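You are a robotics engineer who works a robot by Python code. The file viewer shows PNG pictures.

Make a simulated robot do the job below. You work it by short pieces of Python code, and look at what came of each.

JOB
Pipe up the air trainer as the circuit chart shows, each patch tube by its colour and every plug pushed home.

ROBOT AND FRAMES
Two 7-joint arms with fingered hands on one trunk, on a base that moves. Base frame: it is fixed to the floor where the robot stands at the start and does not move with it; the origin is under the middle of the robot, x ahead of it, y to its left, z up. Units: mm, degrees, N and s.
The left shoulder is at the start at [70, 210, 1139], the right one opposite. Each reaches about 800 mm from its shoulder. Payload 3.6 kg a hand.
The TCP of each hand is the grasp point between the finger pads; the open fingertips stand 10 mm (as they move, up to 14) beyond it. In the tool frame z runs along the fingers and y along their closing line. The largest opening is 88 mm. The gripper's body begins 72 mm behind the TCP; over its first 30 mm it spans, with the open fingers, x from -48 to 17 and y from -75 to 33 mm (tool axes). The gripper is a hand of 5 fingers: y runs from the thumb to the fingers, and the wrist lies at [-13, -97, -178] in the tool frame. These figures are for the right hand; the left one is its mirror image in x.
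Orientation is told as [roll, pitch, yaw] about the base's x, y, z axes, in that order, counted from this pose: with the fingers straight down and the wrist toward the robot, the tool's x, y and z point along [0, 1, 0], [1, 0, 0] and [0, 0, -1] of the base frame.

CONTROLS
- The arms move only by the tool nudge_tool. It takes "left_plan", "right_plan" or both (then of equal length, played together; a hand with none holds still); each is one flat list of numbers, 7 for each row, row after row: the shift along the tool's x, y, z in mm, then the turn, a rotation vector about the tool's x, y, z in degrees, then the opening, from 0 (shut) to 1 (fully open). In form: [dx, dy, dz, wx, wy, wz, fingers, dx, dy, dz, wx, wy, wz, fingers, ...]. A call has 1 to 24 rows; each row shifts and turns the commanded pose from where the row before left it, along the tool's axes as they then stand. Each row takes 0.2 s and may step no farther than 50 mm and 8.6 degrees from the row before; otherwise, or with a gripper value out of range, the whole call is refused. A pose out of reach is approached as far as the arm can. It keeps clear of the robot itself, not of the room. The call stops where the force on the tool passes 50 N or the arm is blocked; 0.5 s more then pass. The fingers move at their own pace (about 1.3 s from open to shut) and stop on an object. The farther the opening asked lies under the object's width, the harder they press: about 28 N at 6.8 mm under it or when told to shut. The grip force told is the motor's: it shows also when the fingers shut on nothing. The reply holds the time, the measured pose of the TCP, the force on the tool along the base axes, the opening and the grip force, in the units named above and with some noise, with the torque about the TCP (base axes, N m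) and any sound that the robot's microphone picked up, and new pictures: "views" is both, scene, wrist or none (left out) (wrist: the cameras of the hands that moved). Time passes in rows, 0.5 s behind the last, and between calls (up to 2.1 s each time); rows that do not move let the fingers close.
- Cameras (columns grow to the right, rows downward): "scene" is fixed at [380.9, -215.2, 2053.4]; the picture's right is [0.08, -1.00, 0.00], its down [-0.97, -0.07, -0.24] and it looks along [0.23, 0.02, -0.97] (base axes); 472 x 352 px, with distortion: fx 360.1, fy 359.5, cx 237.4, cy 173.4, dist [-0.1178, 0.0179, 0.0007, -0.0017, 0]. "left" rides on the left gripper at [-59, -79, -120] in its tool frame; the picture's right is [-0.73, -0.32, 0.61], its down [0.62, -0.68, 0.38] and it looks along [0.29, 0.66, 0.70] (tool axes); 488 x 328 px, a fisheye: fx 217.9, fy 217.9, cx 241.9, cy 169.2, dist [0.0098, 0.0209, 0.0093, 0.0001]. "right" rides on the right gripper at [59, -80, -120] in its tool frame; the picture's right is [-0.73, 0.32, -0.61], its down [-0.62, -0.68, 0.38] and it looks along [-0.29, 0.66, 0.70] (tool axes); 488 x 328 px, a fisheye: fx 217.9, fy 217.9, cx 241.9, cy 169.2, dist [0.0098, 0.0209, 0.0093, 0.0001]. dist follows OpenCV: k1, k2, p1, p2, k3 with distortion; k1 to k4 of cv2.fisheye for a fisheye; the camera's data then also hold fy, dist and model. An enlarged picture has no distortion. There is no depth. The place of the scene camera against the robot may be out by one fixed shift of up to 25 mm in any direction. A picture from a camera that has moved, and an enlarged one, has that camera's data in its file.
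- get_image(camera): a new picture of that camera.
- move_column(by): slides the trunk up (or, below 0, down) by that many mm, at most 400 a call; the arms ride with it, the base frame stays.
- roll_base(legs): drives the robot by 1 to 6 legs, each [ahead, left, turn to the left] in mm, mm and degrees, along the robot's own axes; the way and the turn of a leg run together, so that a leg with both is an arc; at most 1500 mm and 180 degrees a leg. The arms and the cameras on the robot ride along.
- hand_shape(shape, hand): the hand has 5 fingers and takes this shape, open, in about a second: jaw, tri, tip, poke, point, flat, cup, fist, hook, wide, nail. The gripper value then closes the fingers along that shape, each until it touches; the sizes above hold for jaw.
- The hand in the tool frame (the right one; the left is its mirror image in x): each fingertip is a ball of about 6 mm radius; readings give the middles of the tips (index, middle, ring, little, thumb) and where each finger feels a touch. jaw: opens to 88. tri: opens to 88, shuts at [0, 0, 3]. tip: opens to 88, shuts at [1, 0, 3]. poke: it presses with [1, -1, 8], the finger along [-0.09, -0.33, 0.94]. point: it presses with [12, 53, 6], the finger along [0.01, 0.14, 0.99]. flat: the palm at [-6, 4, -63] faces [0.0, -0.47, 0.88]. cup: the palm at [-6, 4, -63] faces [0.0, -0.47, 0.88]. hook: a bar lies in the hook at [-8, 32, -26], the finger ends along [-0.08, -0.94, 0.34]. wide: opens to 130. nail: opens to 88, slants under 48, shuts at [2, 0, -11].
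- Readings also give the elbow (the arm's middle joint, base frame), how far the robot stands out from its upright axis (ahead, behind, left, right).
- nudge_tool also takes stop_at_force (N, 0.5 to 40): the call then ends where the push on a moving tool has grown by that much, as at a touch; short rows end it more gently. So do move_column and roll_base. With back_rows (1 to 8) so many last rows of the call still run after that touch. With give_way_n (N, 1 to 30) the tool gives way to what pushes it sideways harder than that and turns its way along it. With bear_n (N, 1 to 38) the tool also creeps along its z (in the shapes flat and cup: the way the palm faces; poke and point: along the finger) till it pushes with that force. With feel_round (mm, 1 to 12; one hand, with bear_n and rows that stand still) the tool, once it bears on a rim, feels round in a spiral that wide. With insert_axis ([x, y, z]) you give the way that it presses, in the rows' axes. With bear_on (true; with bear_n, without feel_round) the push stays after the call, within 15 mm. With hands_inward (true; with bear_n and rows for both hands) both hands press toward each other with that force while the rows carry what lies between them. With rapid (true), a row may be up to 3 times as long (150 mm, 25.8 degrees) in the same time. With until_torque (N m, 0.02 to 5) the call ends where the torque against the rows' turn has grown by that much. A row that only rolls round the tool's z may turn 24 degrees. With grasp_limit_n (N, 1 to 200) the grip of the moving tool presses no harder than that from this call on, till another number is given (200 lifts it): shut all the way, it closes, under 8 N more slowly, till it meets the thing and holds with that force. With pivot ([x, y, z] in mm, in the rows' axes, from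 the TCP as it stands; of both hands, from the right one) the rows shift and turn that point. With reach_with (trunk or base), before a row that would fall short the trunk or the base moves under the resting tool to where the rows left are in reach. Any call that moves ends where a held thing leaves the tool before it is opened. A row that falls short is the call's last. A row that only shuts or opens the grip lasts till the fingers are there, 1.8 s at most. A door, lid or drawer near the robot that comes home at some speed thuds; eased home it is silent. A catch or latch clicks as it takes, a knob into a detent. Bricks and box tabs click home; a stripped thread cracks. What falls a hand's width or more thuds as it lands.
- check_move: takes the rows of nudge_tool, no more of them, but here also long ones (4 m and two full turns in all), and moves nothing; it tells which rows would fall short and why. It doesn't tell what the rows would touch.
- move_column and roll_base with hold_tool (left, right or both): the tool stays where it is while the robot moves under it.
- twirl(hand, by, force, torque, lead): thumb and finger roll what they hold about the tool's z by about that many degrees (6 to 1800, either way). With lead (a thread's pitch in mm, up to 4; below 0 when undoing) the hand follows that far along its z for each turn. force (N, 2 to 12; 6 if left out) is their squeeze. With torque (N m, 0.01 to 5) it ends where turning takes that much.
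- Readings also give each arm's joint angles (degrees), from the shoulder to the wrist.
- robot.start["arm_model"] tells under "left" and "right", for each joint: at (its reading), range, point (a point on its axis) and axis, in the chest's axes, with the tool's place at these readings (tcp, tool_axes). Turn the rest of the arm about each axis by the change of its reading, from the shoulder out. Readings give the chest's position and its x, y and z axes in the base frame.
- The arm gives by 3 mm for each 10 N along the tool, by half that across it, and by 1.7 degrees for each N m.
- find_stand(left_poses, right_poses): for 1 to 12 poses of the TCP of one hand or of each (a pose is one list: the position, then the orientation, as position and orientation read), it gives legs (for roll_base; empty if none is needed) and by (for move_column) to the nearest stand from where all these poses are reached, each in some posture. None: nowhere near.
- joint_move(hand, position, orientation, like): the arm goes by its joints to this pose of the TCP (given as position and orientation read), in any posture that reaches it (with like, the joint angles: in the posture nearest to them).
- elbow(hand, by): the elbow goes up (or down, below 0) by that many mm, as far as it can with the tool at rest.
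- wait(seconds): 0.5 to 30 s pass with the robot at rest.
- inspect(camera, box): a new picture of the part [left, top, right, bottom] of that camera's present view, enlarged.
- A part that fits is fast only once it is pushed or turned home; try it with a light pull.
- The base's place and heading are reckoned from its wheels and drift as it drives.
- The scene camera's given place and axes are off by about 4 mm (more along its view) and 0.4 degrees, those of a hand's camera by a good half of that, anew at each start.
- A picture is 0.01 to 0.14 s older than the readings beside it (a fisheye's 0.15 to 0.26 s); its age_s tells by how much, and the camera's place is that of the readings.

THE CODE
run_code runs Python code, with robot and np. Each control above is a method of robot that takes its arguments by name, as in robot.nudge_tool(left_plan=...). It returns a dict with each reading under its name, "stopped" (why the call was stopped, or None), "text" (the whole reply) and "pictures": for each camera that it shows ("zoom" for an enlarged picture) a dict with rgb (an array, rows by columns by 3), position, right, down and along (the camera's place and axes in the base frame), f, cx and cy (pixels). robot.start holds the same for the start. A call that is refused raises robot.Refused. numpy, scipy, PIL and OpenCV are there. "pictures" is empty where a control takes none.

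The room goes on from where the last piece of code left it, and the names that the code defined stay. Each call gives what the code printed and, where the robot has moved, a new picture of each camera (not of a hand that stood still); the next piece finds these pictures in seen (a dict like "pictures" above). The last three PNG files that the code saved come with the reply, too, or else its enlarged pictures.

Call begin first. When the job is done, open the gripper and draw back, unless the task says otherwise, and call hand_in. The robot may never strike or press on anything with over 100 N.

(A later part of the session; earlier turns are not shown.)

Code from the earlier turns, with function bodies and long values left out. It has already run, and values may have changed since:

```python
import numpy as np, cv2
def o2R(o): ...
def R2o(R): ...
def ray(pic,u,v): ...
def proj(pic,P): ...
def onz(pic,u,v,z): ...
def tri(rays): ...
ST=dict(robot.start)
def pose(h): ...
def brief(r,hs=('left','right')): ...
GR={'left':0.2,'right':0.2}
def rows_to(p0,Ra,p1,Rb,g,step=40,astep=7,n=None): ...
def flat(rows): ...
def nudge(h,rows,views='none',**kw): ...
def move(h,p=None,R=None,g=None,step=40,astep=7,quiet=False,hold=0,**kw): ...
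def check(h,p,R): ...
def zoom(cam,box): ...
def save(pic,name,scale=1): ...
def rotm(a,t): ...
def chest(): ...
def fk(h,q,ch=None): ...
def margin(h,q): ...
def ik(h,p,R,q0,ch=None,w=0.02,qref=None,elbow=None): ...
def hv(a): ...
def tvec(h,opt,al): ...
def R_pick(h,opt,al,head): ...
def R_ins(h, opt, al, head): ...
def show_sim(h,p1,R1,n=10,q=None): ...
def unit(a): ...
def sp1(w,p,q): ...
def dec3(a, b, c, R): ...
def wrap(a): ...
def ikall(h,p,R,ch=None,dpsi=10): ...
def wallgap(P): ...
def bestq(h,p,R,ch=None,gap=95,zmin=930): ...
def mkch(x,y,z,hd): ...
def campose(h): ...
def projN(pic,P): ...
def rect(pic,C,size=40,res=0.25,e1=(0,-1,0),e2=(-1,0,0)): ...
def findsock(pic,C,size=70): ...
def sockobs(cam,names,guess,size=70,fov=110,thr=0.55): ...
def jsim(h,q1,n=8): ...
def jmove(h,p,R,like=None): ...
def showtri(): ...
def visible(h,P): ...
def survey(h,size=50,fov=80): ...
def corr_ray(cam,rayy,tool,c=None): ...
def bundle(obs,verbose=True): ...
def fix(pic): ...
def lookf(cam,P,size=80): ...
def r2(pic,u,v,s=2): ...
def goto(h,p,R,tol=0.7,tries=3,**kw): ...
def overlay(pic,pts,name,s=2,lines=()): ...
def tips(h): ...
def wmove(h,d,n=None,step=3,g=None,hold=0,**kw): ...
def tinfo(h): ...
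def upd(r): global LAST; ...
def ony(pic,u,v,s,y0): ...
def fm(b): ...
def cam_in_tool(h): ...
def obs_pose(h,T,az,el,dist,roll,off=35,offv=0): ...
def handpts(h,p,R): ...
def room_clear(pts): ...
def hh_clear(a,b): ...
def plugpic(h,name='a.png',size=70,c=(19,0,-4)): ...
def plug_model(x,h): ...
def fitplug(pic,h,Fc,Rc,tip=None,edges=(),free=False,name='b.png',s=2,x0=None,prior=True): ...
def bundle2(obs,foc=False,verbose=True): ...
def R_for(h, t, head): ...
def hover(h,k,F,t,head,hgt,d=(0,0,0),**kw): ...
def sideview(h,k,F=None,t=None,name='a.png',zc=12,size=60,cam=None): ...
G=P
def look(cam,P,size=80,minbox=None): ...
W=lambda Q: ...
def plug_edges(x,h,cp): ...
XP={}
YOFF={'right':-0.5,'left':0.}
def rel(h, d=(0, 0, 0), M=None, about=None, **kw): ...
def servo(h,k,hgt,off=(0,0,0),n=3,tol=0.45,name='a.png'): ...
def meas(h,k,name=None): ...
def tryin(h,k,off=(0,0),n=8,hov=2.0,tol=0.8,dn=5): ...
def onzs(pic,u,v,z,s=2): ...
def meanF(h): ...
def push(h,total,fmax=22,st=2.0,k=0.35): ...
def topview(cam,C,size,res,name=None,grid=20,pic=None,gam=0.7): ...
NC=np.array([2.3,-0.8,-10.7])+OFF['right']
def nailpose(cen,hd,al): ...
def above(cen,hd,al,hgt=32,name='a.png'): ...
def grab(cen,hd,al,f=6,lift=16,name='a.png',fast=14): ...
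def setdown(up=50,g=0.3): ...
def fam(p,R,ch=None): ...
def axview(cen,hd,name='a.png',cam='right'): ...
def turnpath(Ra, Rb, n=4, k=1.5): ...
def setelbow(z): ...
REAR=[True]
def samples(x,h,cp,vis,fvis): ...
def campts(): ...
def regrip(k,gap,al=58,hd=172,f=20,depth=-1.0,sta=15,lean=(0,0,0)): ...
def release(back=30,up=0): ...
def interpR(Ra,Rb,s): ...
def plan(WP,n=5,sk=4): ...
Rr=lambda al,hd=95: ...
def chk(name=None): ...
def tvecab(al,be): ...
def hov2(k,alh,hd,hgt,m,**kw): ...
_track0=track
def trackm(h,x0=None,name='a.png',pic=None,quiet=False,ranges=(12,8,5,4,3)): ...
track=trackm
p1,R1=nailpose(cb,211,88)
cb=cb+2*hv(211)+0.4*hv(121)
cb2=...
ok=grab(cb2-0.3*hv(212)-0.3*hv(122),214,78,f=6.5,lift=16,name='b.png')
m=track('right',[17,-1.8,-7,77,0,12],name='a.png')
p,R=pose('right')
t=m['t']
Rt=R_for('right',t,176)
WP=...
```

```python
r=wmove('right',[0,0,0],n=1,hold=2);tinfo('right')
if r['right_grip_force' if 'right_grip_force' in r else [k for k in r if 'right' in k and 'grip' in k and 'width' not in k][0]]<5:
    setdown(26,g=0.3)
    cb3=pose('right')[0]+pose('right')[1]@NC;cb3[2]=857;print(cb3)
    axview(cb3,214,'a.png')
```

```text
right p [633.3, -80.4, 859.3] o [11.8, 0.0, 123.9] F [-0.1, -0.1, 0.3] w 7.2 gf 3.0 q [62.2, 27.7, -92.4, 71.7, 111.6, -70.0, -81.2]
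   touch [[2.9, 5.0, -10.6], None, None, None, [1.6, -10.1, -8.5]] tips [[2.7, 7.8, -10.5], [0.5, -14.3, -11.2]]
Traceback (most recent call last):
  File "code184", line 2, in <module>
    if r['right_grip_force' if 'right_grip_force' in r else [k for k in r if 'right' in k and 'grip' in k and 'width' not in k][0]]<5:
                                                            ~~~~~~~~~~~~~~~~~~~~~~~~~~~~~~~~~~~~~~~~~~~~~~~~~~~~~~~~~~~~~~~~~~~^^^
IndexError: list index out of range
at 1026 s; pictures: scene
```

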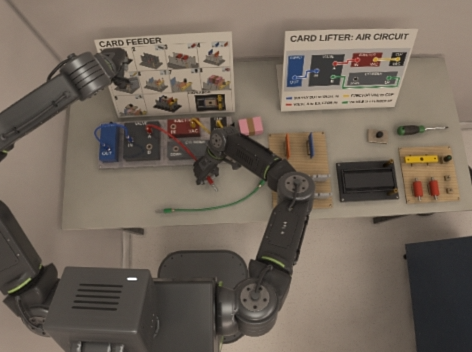

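```python
print([k for k in r if 'right' in k])
setdown(26,g=0.3)
cb3=pose('right')[0]+pose('right')[1]@NC;cb3[2]=857;print(cb3)
axview(cb3,214,'a.png');
```

```text
['right_position', 'right_orientation', 'right_contact_force', 'right_mean force', 'right_ft_torque', 'right_grip_width', 'right_finger_force', 'right_shape', 'right_fingertips', 'right_touch', 'right_joint angles', 'right_elbow', "right joints allow a turn about the tool's z of"]
right p [633.7, -80.3, 857.1] o [11.8, 0.0, 123.9] F [0.6, -0.6, -0.2] w 7.2 gf 2.5 q [61.9, 27.5, -92.4, 71.1, 111.5, -70.0, -81.6]
right p [634.6, -79.6, 846.1] o [11.8, 0.0, 123.9] F [-0.2, 1.0, -0.7] w 7.5 gf 3.2 q [60.8, 26.5, -92.1, 68.8, 111.2, -69.9, -83.0]
STOPPED stopped in row 9 (right hand): the force on the tool changed by as much as was asked; the commanded pose now lies on the row's line, as far along as the tool got
right p [633.8, -79.9, 846.7] o [11.8, 0.0, 123.9] F [-1.0, -0.3, -0.6] w 26.7 gf 0.1 q [60.9, 26.5, -92.1, 68.9, 111.2, -69.9, -82.9]
right p [633.8, -79.6, 874.2] o [11.8, 0.1, 123.9] F [-0.1, 0.3, -0.2] w 26.7 gf 0.0 q [62.9, 28.8, -91.2, 74.1, 111.0, -71.1, -79.2]
[632.87 -80.81 857.  ]
at 1031 s; pictures: scene, right, a.png
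```

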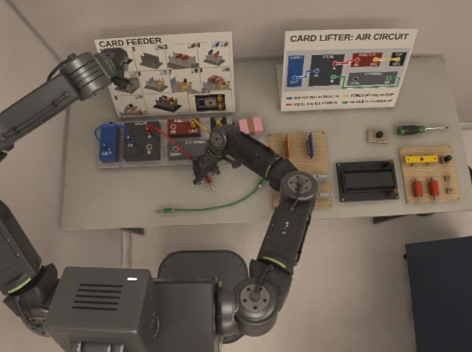

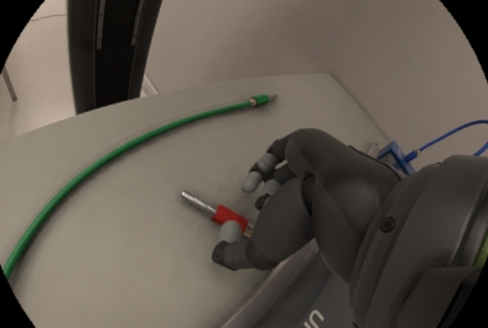

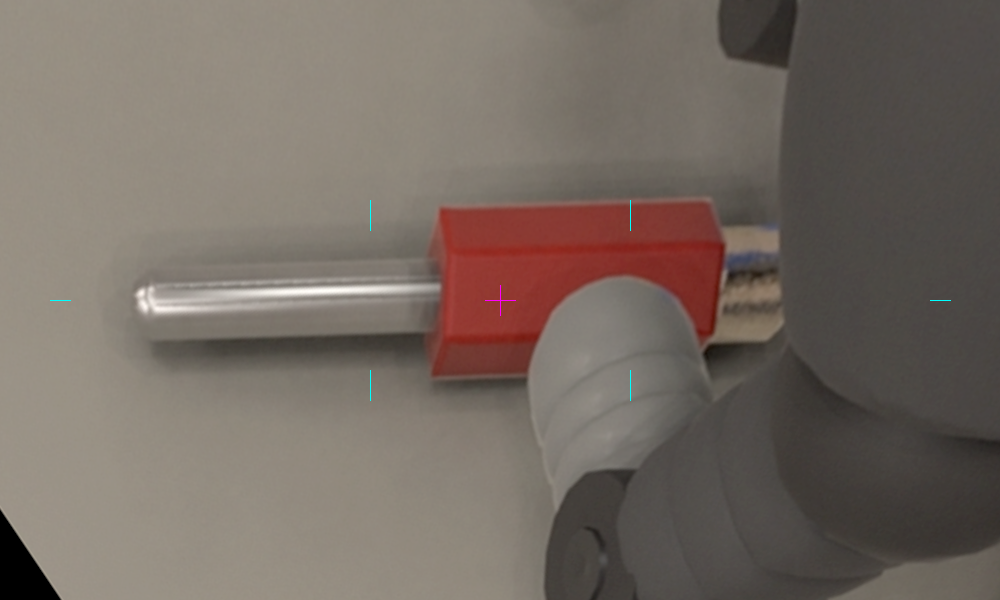

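```python
cb4=cb3-6.7*hv(214)+0.8*hv(124)
ok=grab(cb4,215,82,f=6.0,lift=16,name='b.png')
r=wmove('right',[0,0,0],n=1,hold=2);tinfo('right')
m=track('right',[17,-1.8,-7.5,80,0,12],name='a.png')
```

```text
right p [640.0, -74.3, 862.3] o [8.2, -0.1, 124.9] F [-0.5, 1.0, 0.1] w 26.7 gf 0.1 q [61.6, 28.4, -90.5, 73.2, 109.6, -68.7, -82.7]
   err [0.63 0.51 0.37] elbow [543.4, -335.4, 1150.9] gap 804
right p [639.3, -76.8, 844.1] o [8.2, -0.1, 124.9] F [-0.5, 0.2, 0.6] w 26.3 gf 0.2 q [59.8, 27.3, -90.3, 70.3, 109.1, -68.3, -84.7]
STOPPED stopped in row 16 (right hand): the force on the tool changed by as much as was asked; the commanded pose now lies on the row's line, as far along as the tool got
   touch None tips [[3.0, 19.6, -9.2], [1.2, -20.6, -11.4]]
   vs plan [-0.07 -1.99 -3.83]
right p [639.5, -76.5, 844.5] o [8.2, -0.1, 124.9] F [1.6, 0.1, 3.2] w 9.6 gf 6.5 q [59.6, 27.2, -90.2, 70.1, 109.0, -68.3, -84.9]
   touch [[3.4, 5.9, -13.0], None, None, None, [1.9, -8.5, -10.3]] tips [[3.2, 9.3, -10.8], [2.3, -13.8, -12.4]]
right p [639.5, -77.9, 860.8] o [8.2, 0.0, 124.8] F [-0.8, 0.1, 0.2] w 8.9 gf 6.0 q [60.8, 28.7, -89.7, 73.3, 108.8, -69.0, -82.7]
   touch [[2.4, 4.3, -12.8], None, None, None, [1.6, -9.1, -10.3]] tips [[2.8, 8.2, -11.5], [2.3, -13.8, -12.4]]
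right p [639.7, -77.8, 860.9] o [8.2, -0.1, 124.9] F [0.4, -0.2, 0.4] w 8.9 gf 5.9 q [60.8, 28.7, -89.6, 73.2, 108.9, -69.0, -82.7]
   touch [[2.5, 5.0, -11.9], None, None, None, [3.0, -9.5, -9.8]] tips [[2.8, 8.2, -11.5], [2.3, -13.8, -12.4]]
   plug x [17.24 -1.97 -7.21 77.85 -0.69 14.59] score 0.74 tip [46.56 -2.33 -0.9 ] ym -1.95
at 1041 s; pictures: scene, right, b.png, a.png
```

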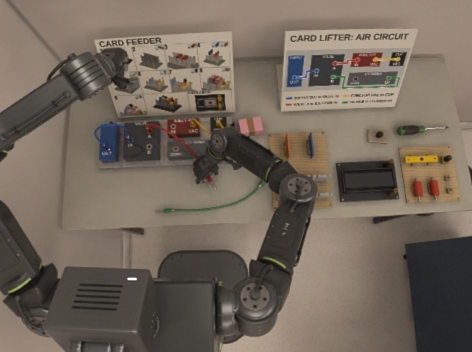

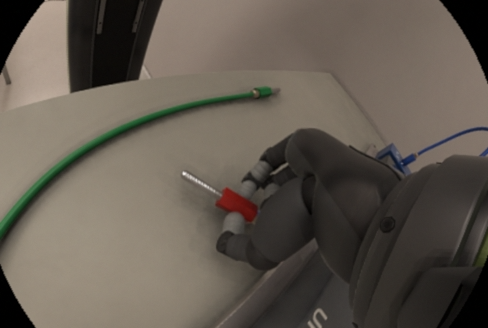

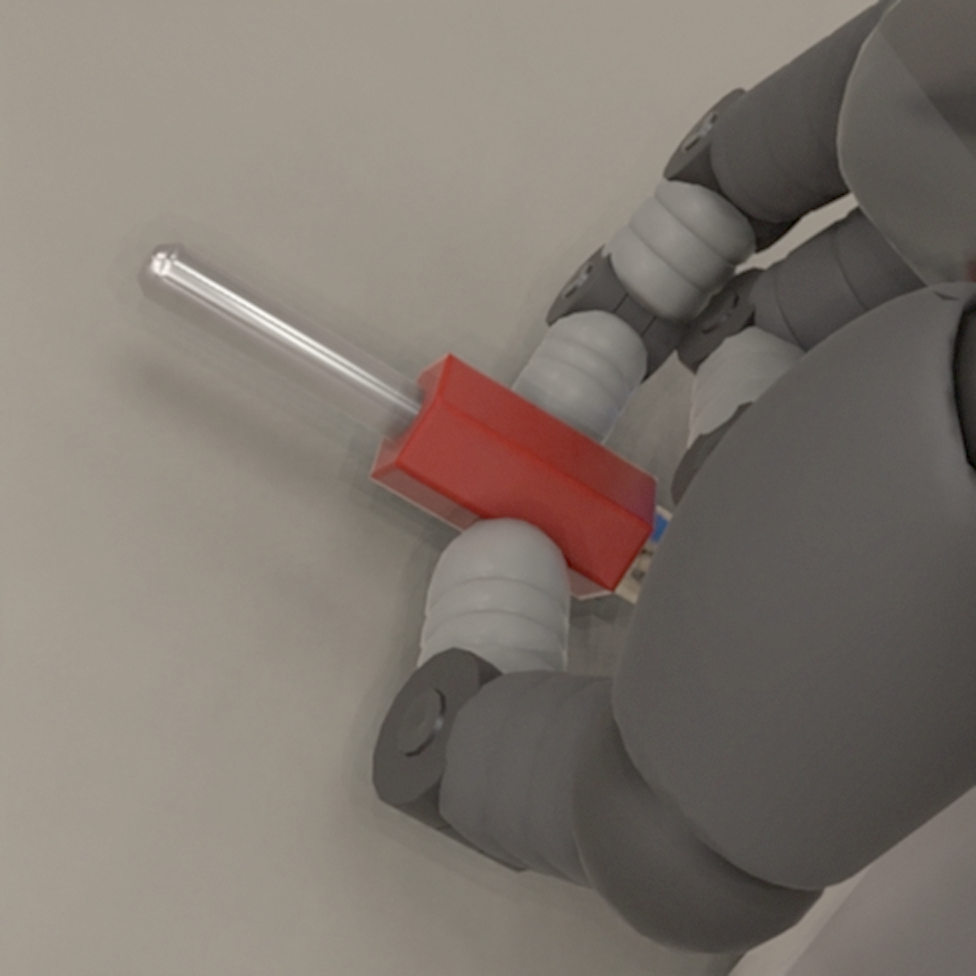

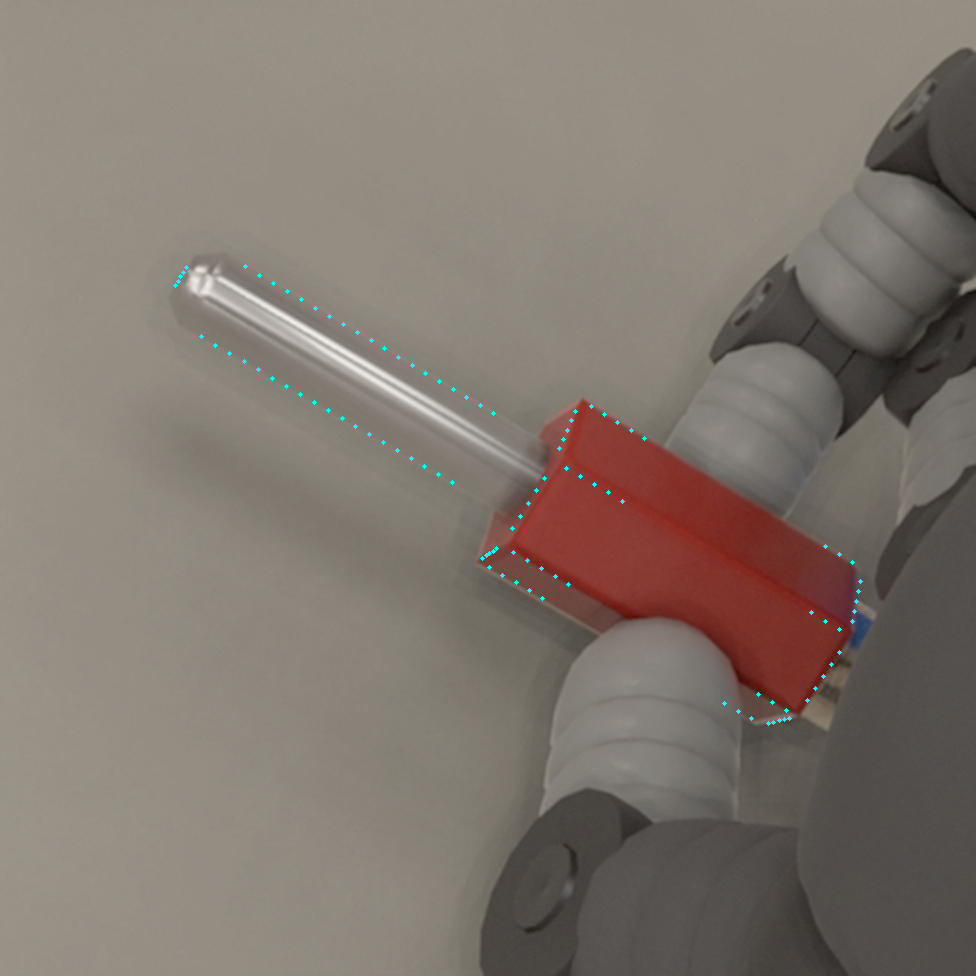

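```python
p,R=pose('right');t=m['t'];F=m['F']
Rt=R_for('right',t,176)
WP=[(p+[3,14,55],interpR(R,Rt,0.08)),(np.array([682,-15,965.]),interpR(R,Rt,0.35)),(np.array([738,28,992.]),interpR(R,Rt,0.68)),(np.array([798,55,992.]),Rt)]
for pb,Rb in WP:
    r=move('right',pb,Rb,step=9,astep=3.5)
    if r['stopped'] or r['right_grip_width']<5: break
m=chk()
if m['score']>0.6:
    hover('right','EIN',m['F'],m['t'],176,20,step=7,astep=3)
    m=meas('right','EIN','a.png');print('cam',campts())
sideview('right','EIN',m['F'],m['t'],'b.png',zc=20,size=80)
topview('left',[780,60,920],(360,280),0.36,'c.png',20)
```

```text
right p [639.6, -62.7, 915.8] o [1.3, 2.1, 122.5] F [0.3, 0.9, 0.3] w 8.8 gf 6.3 q [65.7, 34.2, -89.2, 88.2, 104.3, -63.4, -72.2]
   err [-3.1  1.1 -0.1] ang 0.37
right p [683.9, -15.3, 964.2] o [-21.6, 6.5, 111.4] F [-0.3, -0.4, 0.1] w 8.8 gf 6.0 q [69.6, 36.1, -88.9, 101.9, 78.6, -46.9, -50.4]
   err [ 1.9 -0.3 -0.8] ang 0.38
right p [737.8, 28.2, 992.1] o [-50.7, 6.6, 97.4] F [-0.6, 0.3, 1.0] w 8.9 gf 6.7 q [59.9, 31.2, -83.3, 105.7, 25.3, -43.3, -21.7]
   err [-0.2  0.2  0.1] ang 0.45
right p [799.0, 55.9, 992.0] o [-77.9, -0.8, 86.2] F [0.1, 0.0, -0.7] w 8.9 gf 6.1 q [40.5, 18.8, -69.6, 90.2, -30.6, -35.5, -4.7]
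   err [1.  0.9 0. ] ang 0.37
   touch [[3.1, 4.0, -11.9], None, None, None, [1.5, -9.0, -11.2]] tips [[2.8, 8.2, -11.5], [2.3, -13.8, -12.4]]
   plug x [17.37 -3.02 -8.47 83.15 -4.07 17.03] score 0.66 tip [47.08 -5.14 -4.9 ] ym -2.2
   elev -84 w 8.9
right p [814.4, 55.6, 964.7] o [-82.9, -4.1, 85.8] F [0.1, 0.0, 0.1] w 8.9 gf 5.9 q [33.1, 13.1, -61.5, 79.0, -55.6, -25.5, 9.4]
   err [ 0.28 -1.23 -1.48] elbow [465.1, -268.6, 1033.6] gap 729
   tip-socket [ 0.09 -1.24 18.57] axis [-0.  0. -1.]
  tip-socket [ 1.    1.61 17.59] tilt 2.0 [0.03 0.02] x [17.9 -3.2 -8.6 81.5 -2.6 11.4] sc 0.64 F [0.1, 0.0, 0.1]
cam [674.06 -14.76 912.12]
view dir [0.89 0.46 0.  ] right [ 0.46 -0.89  0.  ] px/mm 11.25 cam [679.38  -8.66 914.16]
at 1053 s; pictures: scene, right, a.png, b.png, c.png
```

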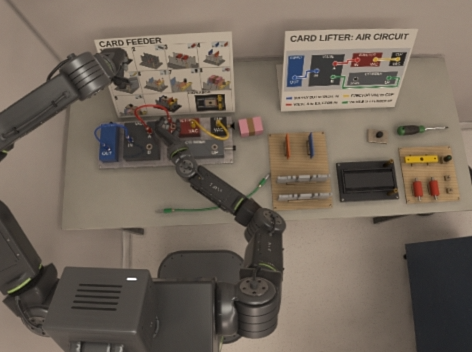

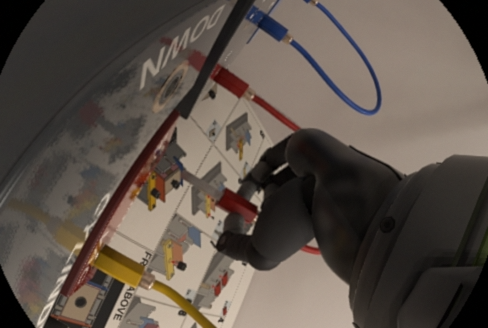

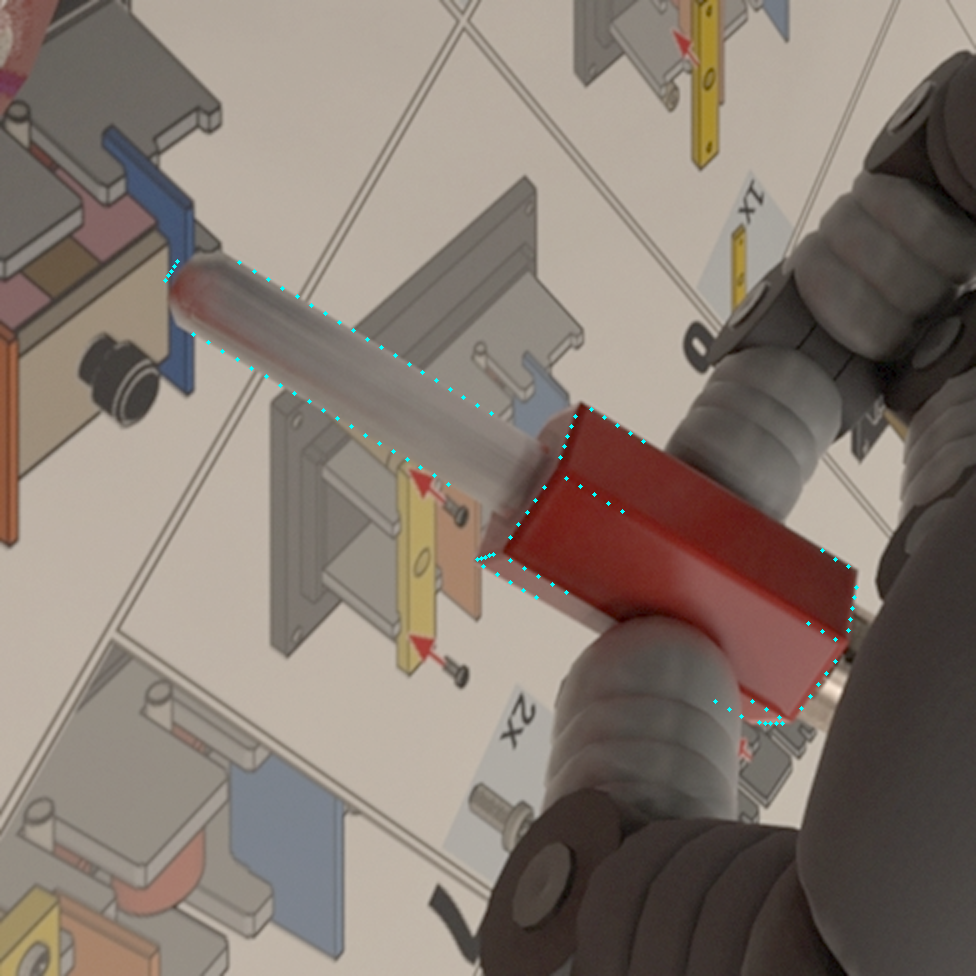

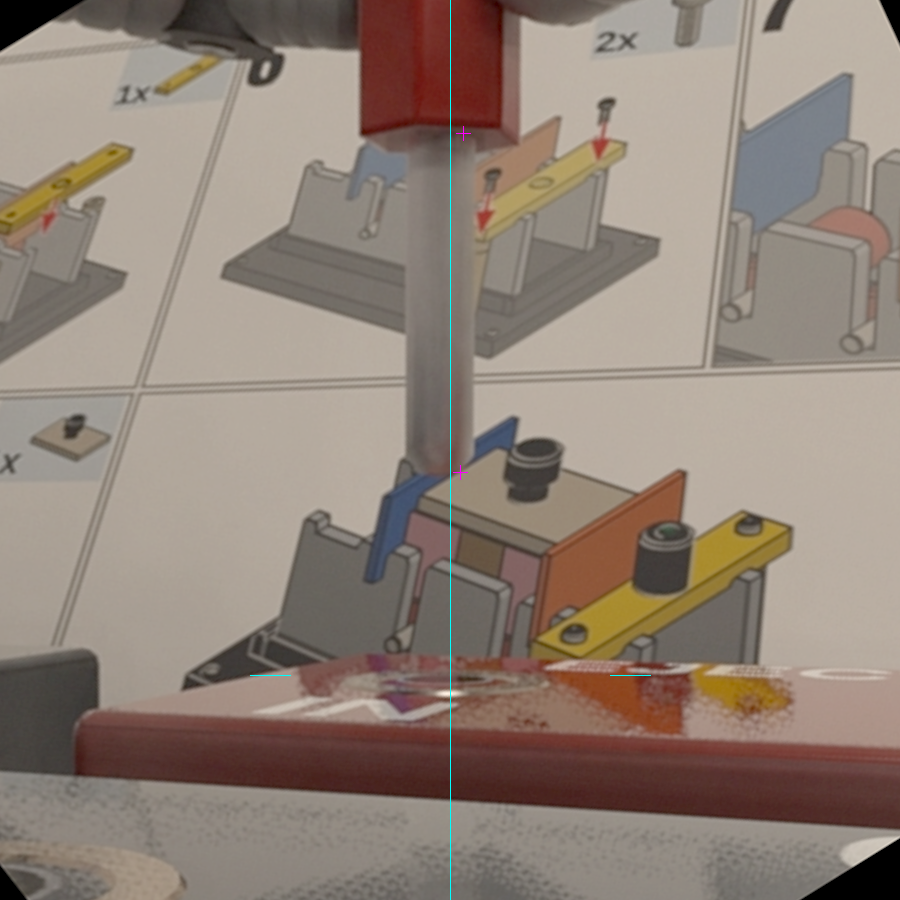

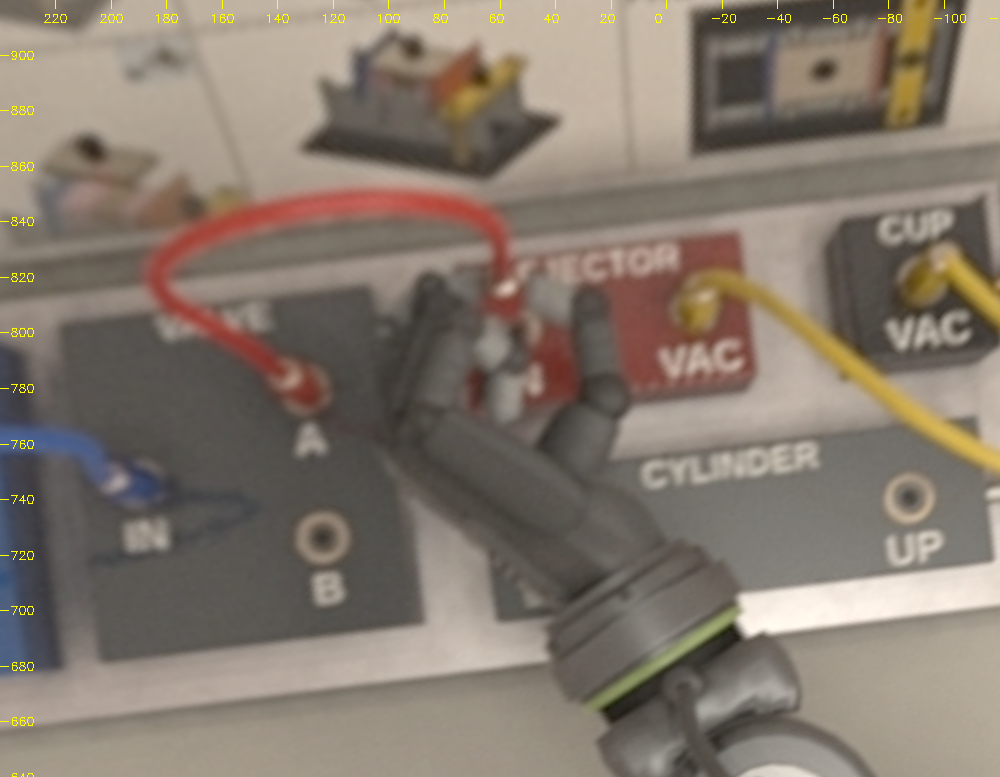

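```python
hover('right','EIN',m['F'],m['t'],171,9,step=4,astep=2,tries=2)
m=meas('right','EIN');print('cam',campts())
sideview('right','EIN',m['F'],m['t'],'a.png',zc=12,size=60)
r=wmove('right',[0,0,-4],step=2,stop_at_force=2.5)
m=tryin('right','EIN',off=(0,0),dn=7)
tinfo('right');print('cam',campts())
mm=meas('right','EIN','b.png')
topview('left',[790,56,920],(160,120),0.16,'c.png',10)
```

```text
right p [813.9, 54.0, 957.3] o [-81.1, -2.5, 80.7] F [0.2, -0.1, -0.3] w 8.9 gf 5.7 q [32.8, 10.7, -61.8, 77.8, -51.8, -31.5, 5.1]
   err [-1.07 -2.4   1.94] elbow [462.4, -256.7, 1035.6] gap 717
   tip-socket [-1.41 -2.4  11.03] axis [-0.01  0.   -1.  ]
  tip-socket [-1.76 -0.45  8.26] tilt 1.7 [-0.03 -0.01] x [18.1 -3.1 -8.7 82.7 -3.2 10. ] sc 0.78 F [0.2, -0.1, -0.3]
cam [666.22  -4.98 911.24]
view dir [0.92 0.39 0.  ] right [ 0.39 -0.92  0.  ] px/mm 15.0 cam [672.08   0.64 910.58]
right p [814.2, 55.4, 951.7] o [-81.3, -2.6, 80.7] F [-0.4, 0.0, 0.7] w 8.9 gf 5.9 q [32.6, 10.3, -61.5, 76.8, -53.2, -30.9, 6.2]
  tip-socket [1.23 2.15 6.8 ] tilt 1.8 [0.03 0.02] x [17.6 -2.8 -8.2 79.9 -1.4 10.3] sc 0.82 F [-0.4, 0.0, 0.7]
  tip-socket [-2.88 -0.07  0.58] tilt 3.5 [-0.06 -0.01] x [17.4 -2.9 -8.6 84.3 -3.9 10.4] sc 0.81 F [0.5, 0.5, -0.2]
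  tip-socket [-2.   -3.31  2.53] tilt 3.5 [-0.05 -0.03] x [17.1 -2.9 -8.2 83.7 -5.   9.5] sc 0.81 F [0.5, -0.1, -0.3]
  tip-socket [4.22 0.32 2.41] tilt 3.7 [0.06 0.01] x [17.2 -2.8 -7.8 79.4 -2.7  9.4] sc 0.66 F [0.6, 0.9, 0.7]
  tip-socket [-2.93 -0.77  2.23] tilt 4.0 [-0.06 -0.03] x [17.1 -2.9 -8.2 83.8 -5.5  8.1] sc 0.76 F [0.6, -0.3, -0.5]
  tip-socket [5.08 2.68 2.51] tilt 6.5 [0.11 0.04] x [16.3 -1.8 -6.3 77.1 -1.4  8.3] sc 0.69 F [0.3, 0.5, -0.1]
  tip-socket [-3.85 -1.02 -0.03] tilt 2.9 [-0.05 -0.02] x [17.7 -3.3 -8.5 81.5 -4.   8.8] sc 0.67 F [0.7, -0.5, -0.5]
  tip-socket [-5.98 -1.49  4.01] tilt 5.8 [-0.1  -0.02] x [17.2 -3.1 -8.3 84.3 -4.7  9.1] sc 0.65 F [0.0, 0.0, -0.1]
   touch [[2.9, 5.0, -11.6], None, None, None, [2.8, -8.4, -9.5]] tips [[2.7, 9.0, -9.7], [3.2, -13.0, -10.8]]
cam [666.91  -2.24 896.34]
  tip-socket [ 0.11  3.32 -0.49] tilt 3.7 [0.01 0.06] x [18.1 -1.8 -8.2 82.6 -0.2 10.5] sc 0.76 F [0.2, -0.1, -0.3]
at 1062 s; pictures: scene, right, a.png, b.png, c.png
```

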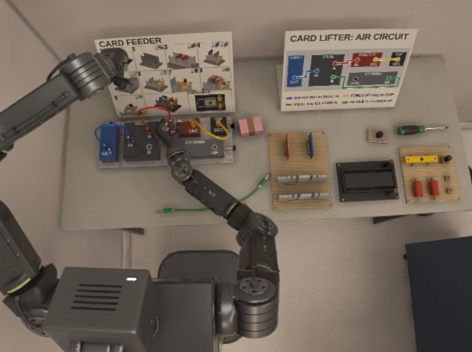

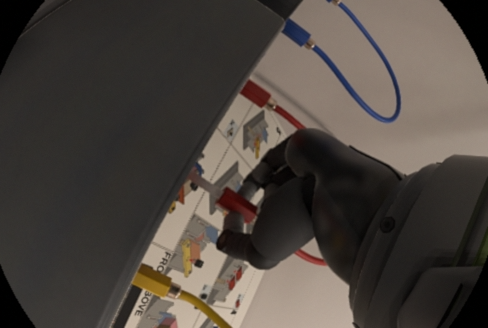

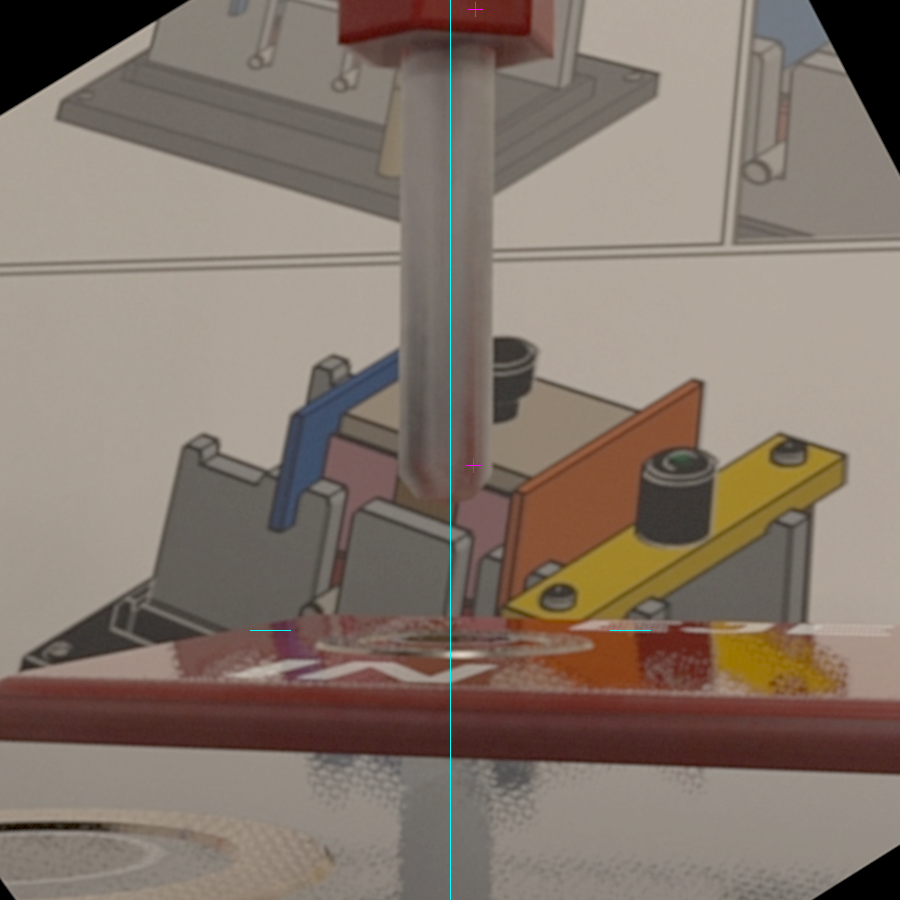

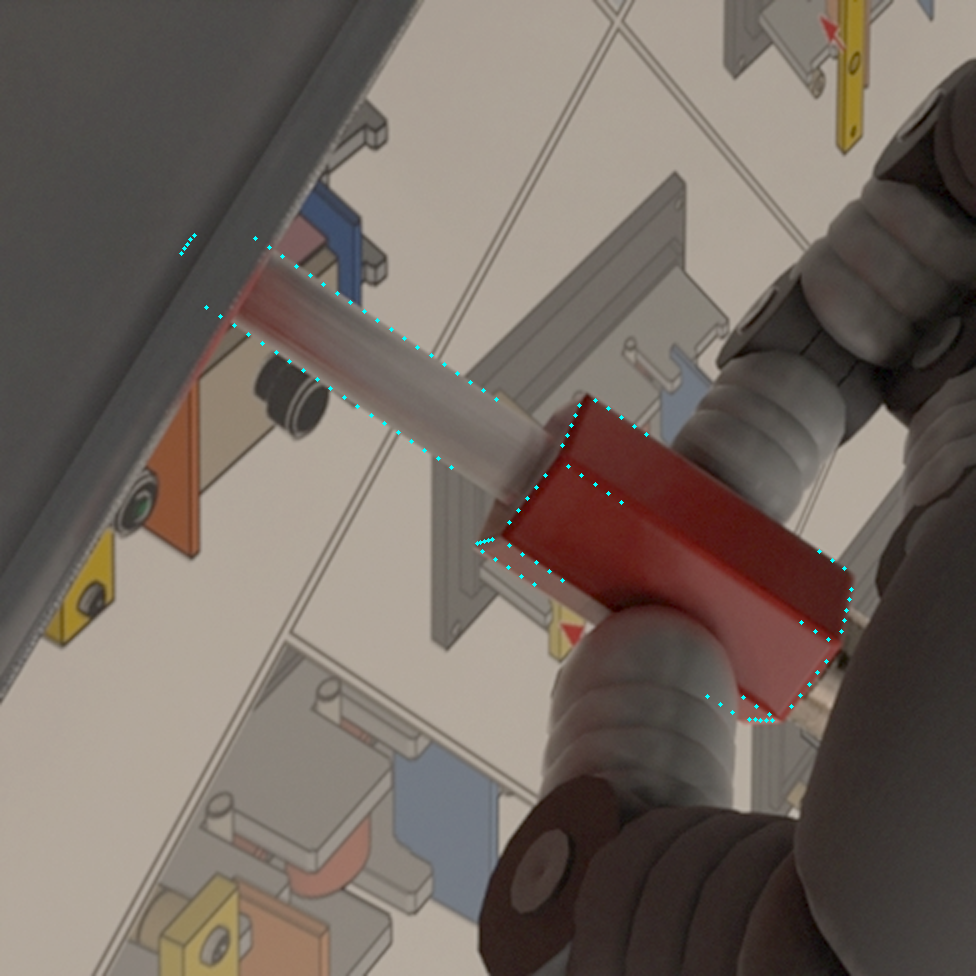

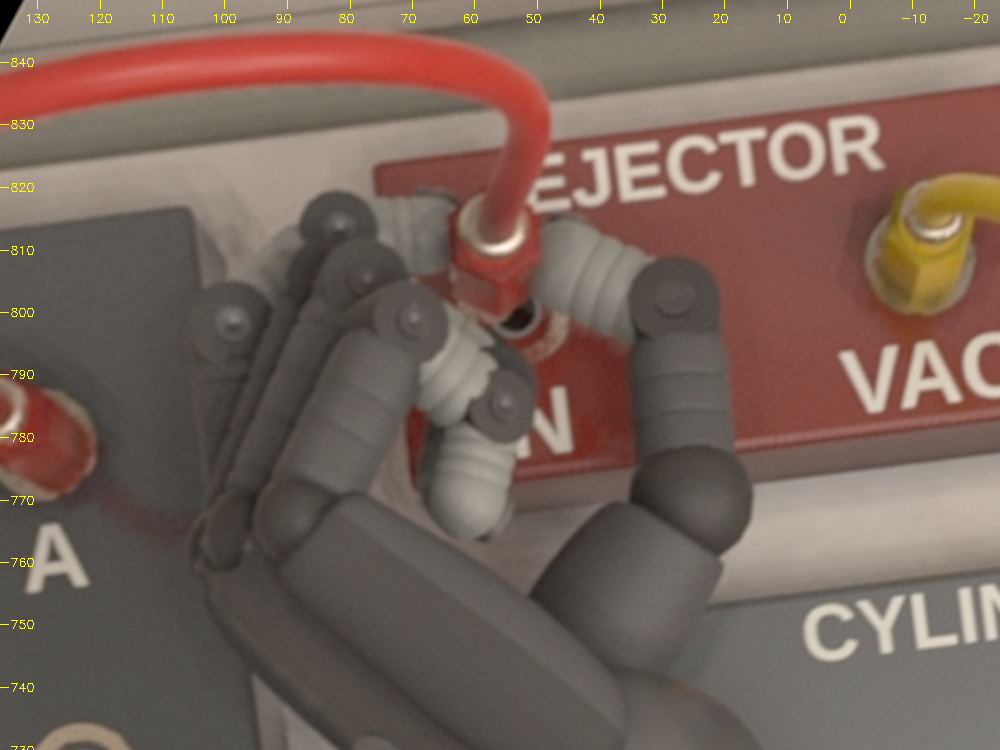

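```python
import inspect as _ins
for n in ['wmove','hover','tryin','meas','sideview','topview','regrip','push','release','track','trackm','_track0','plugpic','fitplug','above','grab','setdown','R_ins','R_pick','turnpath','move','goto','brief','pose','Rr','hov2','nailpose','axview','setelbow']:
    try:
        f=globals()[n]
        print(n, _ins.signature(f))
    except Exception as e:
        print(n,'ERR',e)
print(brief('right') if True else '')
```

```text
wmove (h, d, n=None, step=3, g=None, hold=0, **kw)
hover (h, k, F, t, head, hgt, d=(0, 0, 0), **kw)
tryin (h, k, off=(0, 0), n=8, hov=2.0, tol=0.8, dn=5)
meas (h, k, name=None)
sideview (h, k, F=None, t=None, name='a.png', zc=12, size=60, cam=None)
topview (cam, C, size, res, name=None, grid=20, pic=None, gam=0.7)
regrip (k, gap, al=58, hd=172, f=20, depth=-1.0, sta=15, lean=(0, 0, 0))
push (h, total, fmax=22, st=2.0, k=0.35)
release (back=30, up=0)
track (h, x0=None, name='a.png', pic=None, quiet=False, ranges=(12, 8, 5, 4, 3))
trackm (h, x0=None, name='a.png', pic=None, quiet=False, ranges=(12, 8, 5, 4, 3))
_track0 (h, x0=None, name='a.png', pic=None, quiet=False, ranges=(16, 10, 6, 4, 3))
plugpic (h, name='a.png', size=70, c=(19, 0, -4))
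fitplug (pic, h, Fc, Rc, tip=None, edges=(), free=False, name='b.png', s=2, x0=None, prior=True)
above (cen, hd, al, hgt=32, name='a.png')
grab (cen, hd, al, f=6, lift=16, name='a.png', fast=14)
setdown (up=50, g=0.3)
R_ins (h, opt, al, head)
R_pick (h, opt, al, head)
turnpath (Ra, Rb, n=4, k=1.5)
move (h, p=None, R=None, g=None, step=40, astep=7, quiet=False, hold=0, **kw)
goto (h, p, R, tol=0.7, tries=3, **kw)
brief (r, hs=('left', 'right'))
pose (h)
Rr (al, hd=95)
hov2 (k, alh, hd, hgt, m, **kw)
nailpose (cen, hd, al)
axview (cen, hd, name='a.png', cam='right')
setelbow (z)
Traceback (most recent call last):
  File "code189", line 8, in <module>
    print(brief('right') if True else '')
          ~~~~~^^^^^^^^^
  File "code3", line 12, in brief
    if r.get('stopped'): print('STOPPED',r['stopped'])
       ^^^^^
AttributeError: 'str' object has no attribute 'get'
at 1062 s; pictures: none, as the robot has not moved
```

```python
print(pose('right'))
print(XP, YOFF, REAR, GR)
```

```text
(array([813.4,  55.3, 947.7]), array([[-0.12,  0.16,  0.98],
       [ 0.09,  0.98, -0.15],
       [-0.99,  0.07, -0.13]]))
{'right': array([18.07, -1.81, -8.16, 82.55, -0.22, 10.46])} {'right': 0.3, 'left': 0.0} [True] {'left': 0.2, 'right': 0.0}
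at 1062 s; pictures: none, as the robot has not moved
```

```python
r=wmove('right',[0,0,5],step=2)
for i in range(3): m=meas('right','EIN','a.png')
sideview('right','EIN',m['F'] if 'F' in m else None,m['t'] if 't' in m else None,'b.png')
print(m.keys())
topview('left',[790,56,920],(160,120),0.16,'c.png')
```

```text
right p [814.3, 55.5, 952.0] o [-82.7, -3.9, 80.6] F [-0.1, 0.4, 0.7] w 8.5 gf 6.2 q [30.5, 9.2, -58.9, 75.9, -59.7, -29.2, 9.5]
  tip-socket [2.5  4.56 5.41] tilt 5.6 [0.04 0.09] x [18.  -1.4 -8.  81.4  1.6 11.6] sc 0.77 F [-0.1, 0.4, 0.7]
  tip-socket [2.55 4.59 5.42] tilt 5.7 [0.04 0.09] x [18.  -1.4 -8.  81.3  1.7 11.7] sc 0.74 F [-0.1, 0.4, 0.7]
  tip-socket [2.47 4.56 5.38] tilt 5.6 [0.04 0.09] x [18.1 -1.4 -8.  81.4  1.6 11.9] sc 0.73 F [-0.1, 0.4, 0.7]
view dir [0.92 0.38 0.  ] right [ 0.38 -0.92  0.  ] px/mm 15.0 cam [674.1    1.96 902.69]
dict_keys(['F', 't', 'tip', 'axis', 'Fw', 'tool', 'score', 'e', 'ang'])
at 1063 s; pictures: scene, right, a.png, b.png, c.png
```

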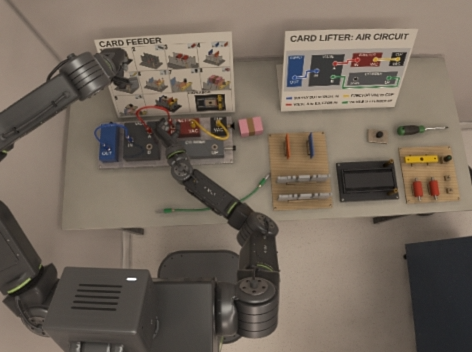

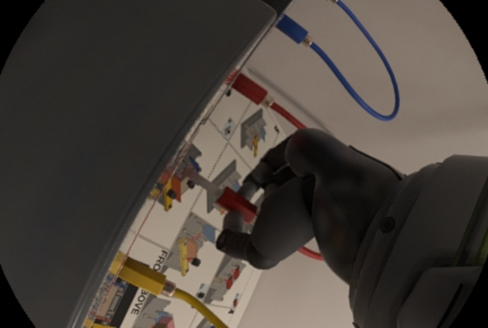

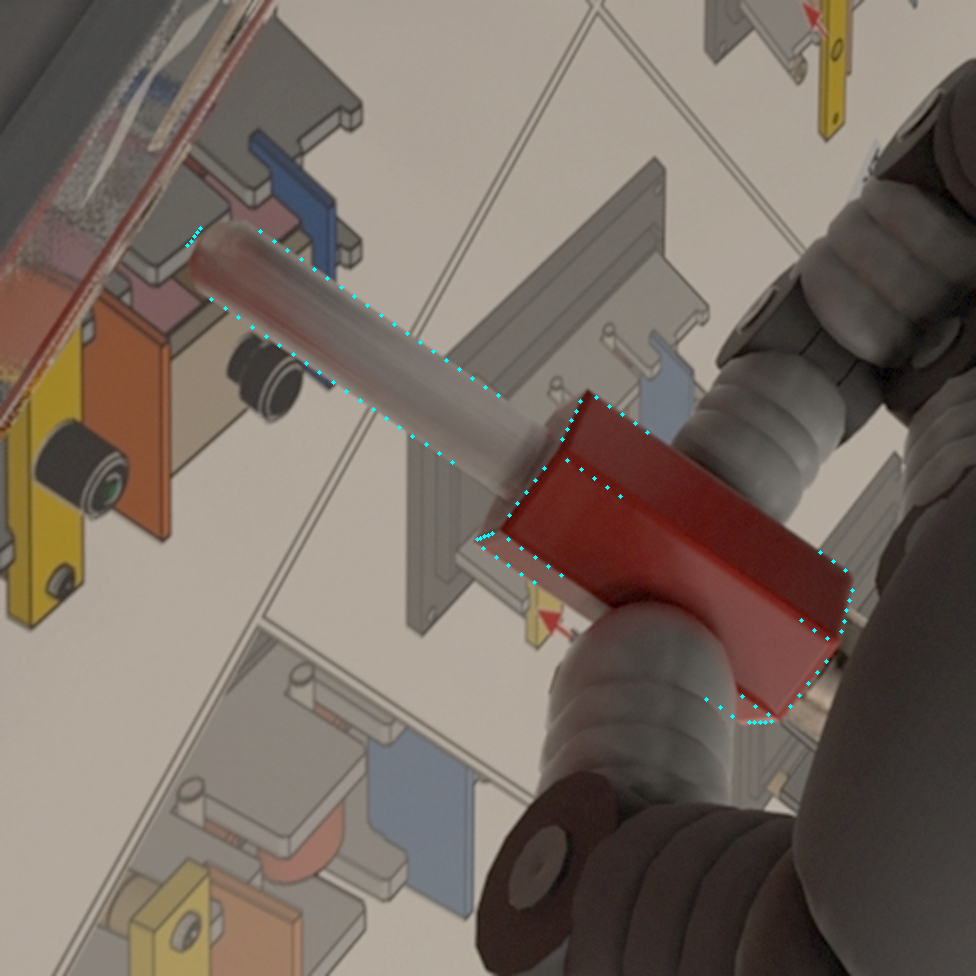

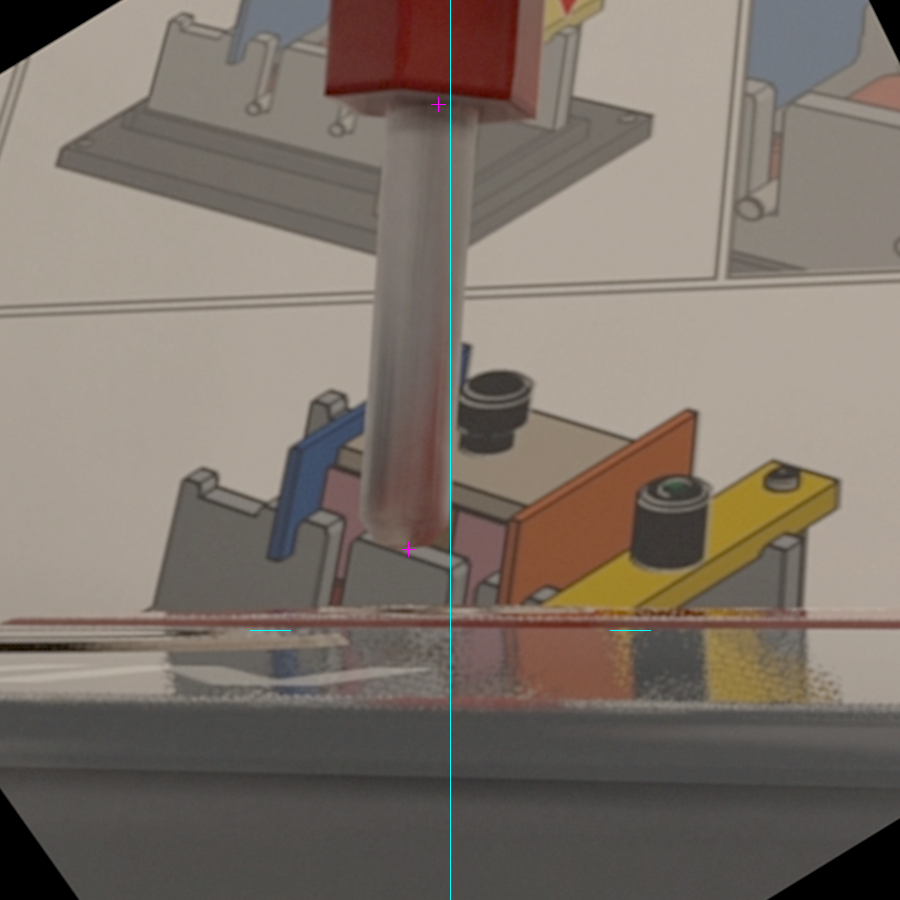

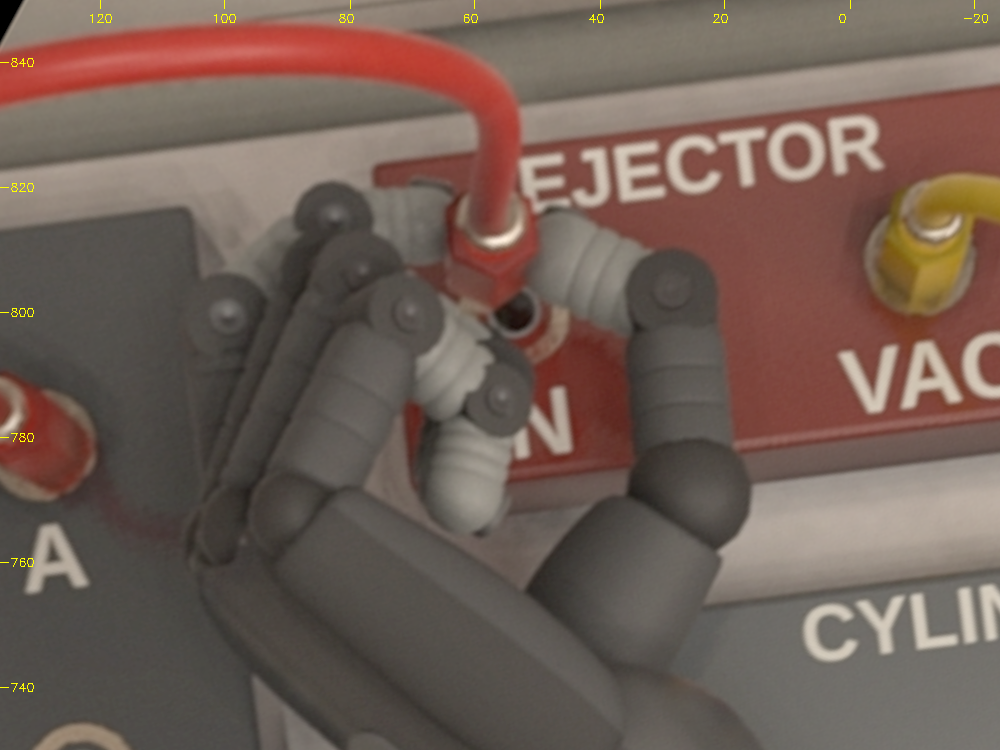

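```python
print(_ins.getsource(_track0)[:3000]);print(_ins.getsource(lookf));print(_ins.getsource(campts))
def ovl(cam,m,k,name='a.png',size=50):
    z=lookf(cam,m['Fw'],size)
    im=z['rgb'].copy();im=(255*(im/255.)**0.7).astype(np.uint8)
    s=900/im.shape[1];im=cv2.resize(im,None,fx=s,fy=s,interpolation=cv2.INTER_CUBIC)
    def pr(P):
        d=np.array(P)-z['position'];w=d@z['along'];return (int(((z['cx']+z['f']*(d@z['right'])/w)+.5)*s),int(((z['cy']+z['f']*(d@z['down'])/w)+.5)*s))
    ax=m['axis'];a=unit(np.cross(ax,[1,0,0]));b=np.cross(ax,a)
    for st,rad,col in((30,3,(0,255,255)),(0,7.5,(0,255,0)),(-26,7.5,(255,255,0)),(-34,4.5,(255,0,255))):
        for th in np.arange(0,360,15): cv2.circle(im,pr(m['Fw']+st*ax+rad*(np.cos(np.radians(th))*a+np.sin(np.radians(th))*b)),1,col,-1)
    for th in np.arange(0,360,15): cv2.circle(im,pr(G[k]+3.5*hv(th)),1,(255,255,255),-1)
    save(im,name);print(z['position']);return z
z=ovl('left',m,'EIN')
```

```text
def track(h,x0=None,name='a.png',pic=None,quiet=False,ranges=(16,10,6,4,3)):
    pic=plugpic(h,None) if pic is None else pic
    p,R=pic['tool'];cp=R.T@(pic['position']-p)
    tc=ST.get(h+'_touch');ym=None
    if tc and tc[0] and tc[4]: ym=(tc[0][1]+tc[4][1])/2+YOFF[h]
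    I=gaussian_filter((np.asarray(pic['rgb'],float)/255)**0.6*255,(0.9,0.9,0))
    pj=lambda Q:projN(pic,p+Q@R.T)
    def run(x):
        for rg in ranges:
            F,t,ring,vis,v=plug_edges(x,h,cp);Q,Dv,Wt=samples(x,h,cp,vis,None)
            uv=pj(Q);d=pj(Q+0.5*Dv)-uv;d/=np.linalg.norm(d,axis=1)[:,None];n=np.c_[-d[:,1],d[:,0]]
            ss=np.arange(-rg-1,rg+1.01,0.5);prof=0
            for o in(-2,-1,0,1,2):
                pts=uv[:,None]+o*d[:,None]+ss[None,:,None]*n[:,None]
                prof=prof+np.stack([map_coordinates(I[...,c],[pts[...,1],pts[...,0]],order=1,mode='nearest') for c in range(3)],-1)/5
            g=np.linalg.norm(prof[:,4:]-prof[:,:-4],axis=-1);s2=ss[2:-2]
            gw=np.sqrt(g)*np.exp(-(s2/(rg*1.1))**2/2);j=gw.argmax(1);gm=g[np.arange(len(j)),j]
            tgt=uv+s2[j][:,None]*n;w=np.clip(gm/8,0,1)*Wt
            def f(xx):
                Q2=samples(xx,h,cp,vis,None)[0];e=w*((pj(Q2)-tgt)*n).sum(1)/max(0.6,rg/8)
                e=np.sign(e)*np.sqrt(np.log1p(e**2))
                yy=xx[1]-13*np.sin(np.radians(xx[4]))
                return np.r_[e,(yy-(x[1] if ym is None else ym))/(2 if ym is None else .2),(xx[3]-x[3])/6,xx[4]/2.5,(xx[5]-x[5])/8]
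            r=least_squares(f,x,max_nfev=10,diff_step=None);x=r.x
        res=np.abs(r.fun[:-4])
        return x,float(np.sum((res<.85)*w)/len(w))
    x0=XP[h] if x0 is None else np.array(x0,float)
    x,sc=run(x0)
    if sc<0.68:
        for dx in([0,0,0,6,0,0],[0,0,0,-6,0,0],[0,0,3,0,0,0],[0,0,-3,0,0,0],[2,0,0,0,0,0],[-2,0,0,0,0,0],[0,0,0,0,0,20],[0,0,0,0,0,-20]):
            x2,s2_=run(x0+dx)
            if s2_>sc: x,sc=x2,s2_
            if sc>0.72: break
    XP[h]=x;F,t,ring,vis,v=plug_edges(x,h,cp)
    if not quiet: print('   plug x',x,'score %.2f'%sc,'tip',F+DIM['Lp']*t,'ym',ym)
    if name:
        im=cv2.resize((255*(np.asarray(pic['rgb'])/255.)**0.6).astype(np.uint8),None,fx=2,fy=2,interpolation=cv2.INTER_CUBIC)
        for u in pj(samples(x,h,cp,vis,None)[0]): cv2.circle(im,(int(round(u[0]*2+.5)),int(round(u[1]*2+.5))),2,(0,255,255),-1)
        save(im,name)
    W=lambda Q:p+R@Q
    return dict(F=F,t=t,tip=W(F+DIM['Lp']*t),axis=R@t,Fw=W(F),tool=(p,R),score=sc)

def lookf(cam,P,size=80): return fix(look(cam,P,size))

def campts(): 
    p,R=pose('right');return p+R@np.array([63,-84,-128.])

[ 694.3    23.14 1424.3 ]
at 1063 s; pictures: a.png
```

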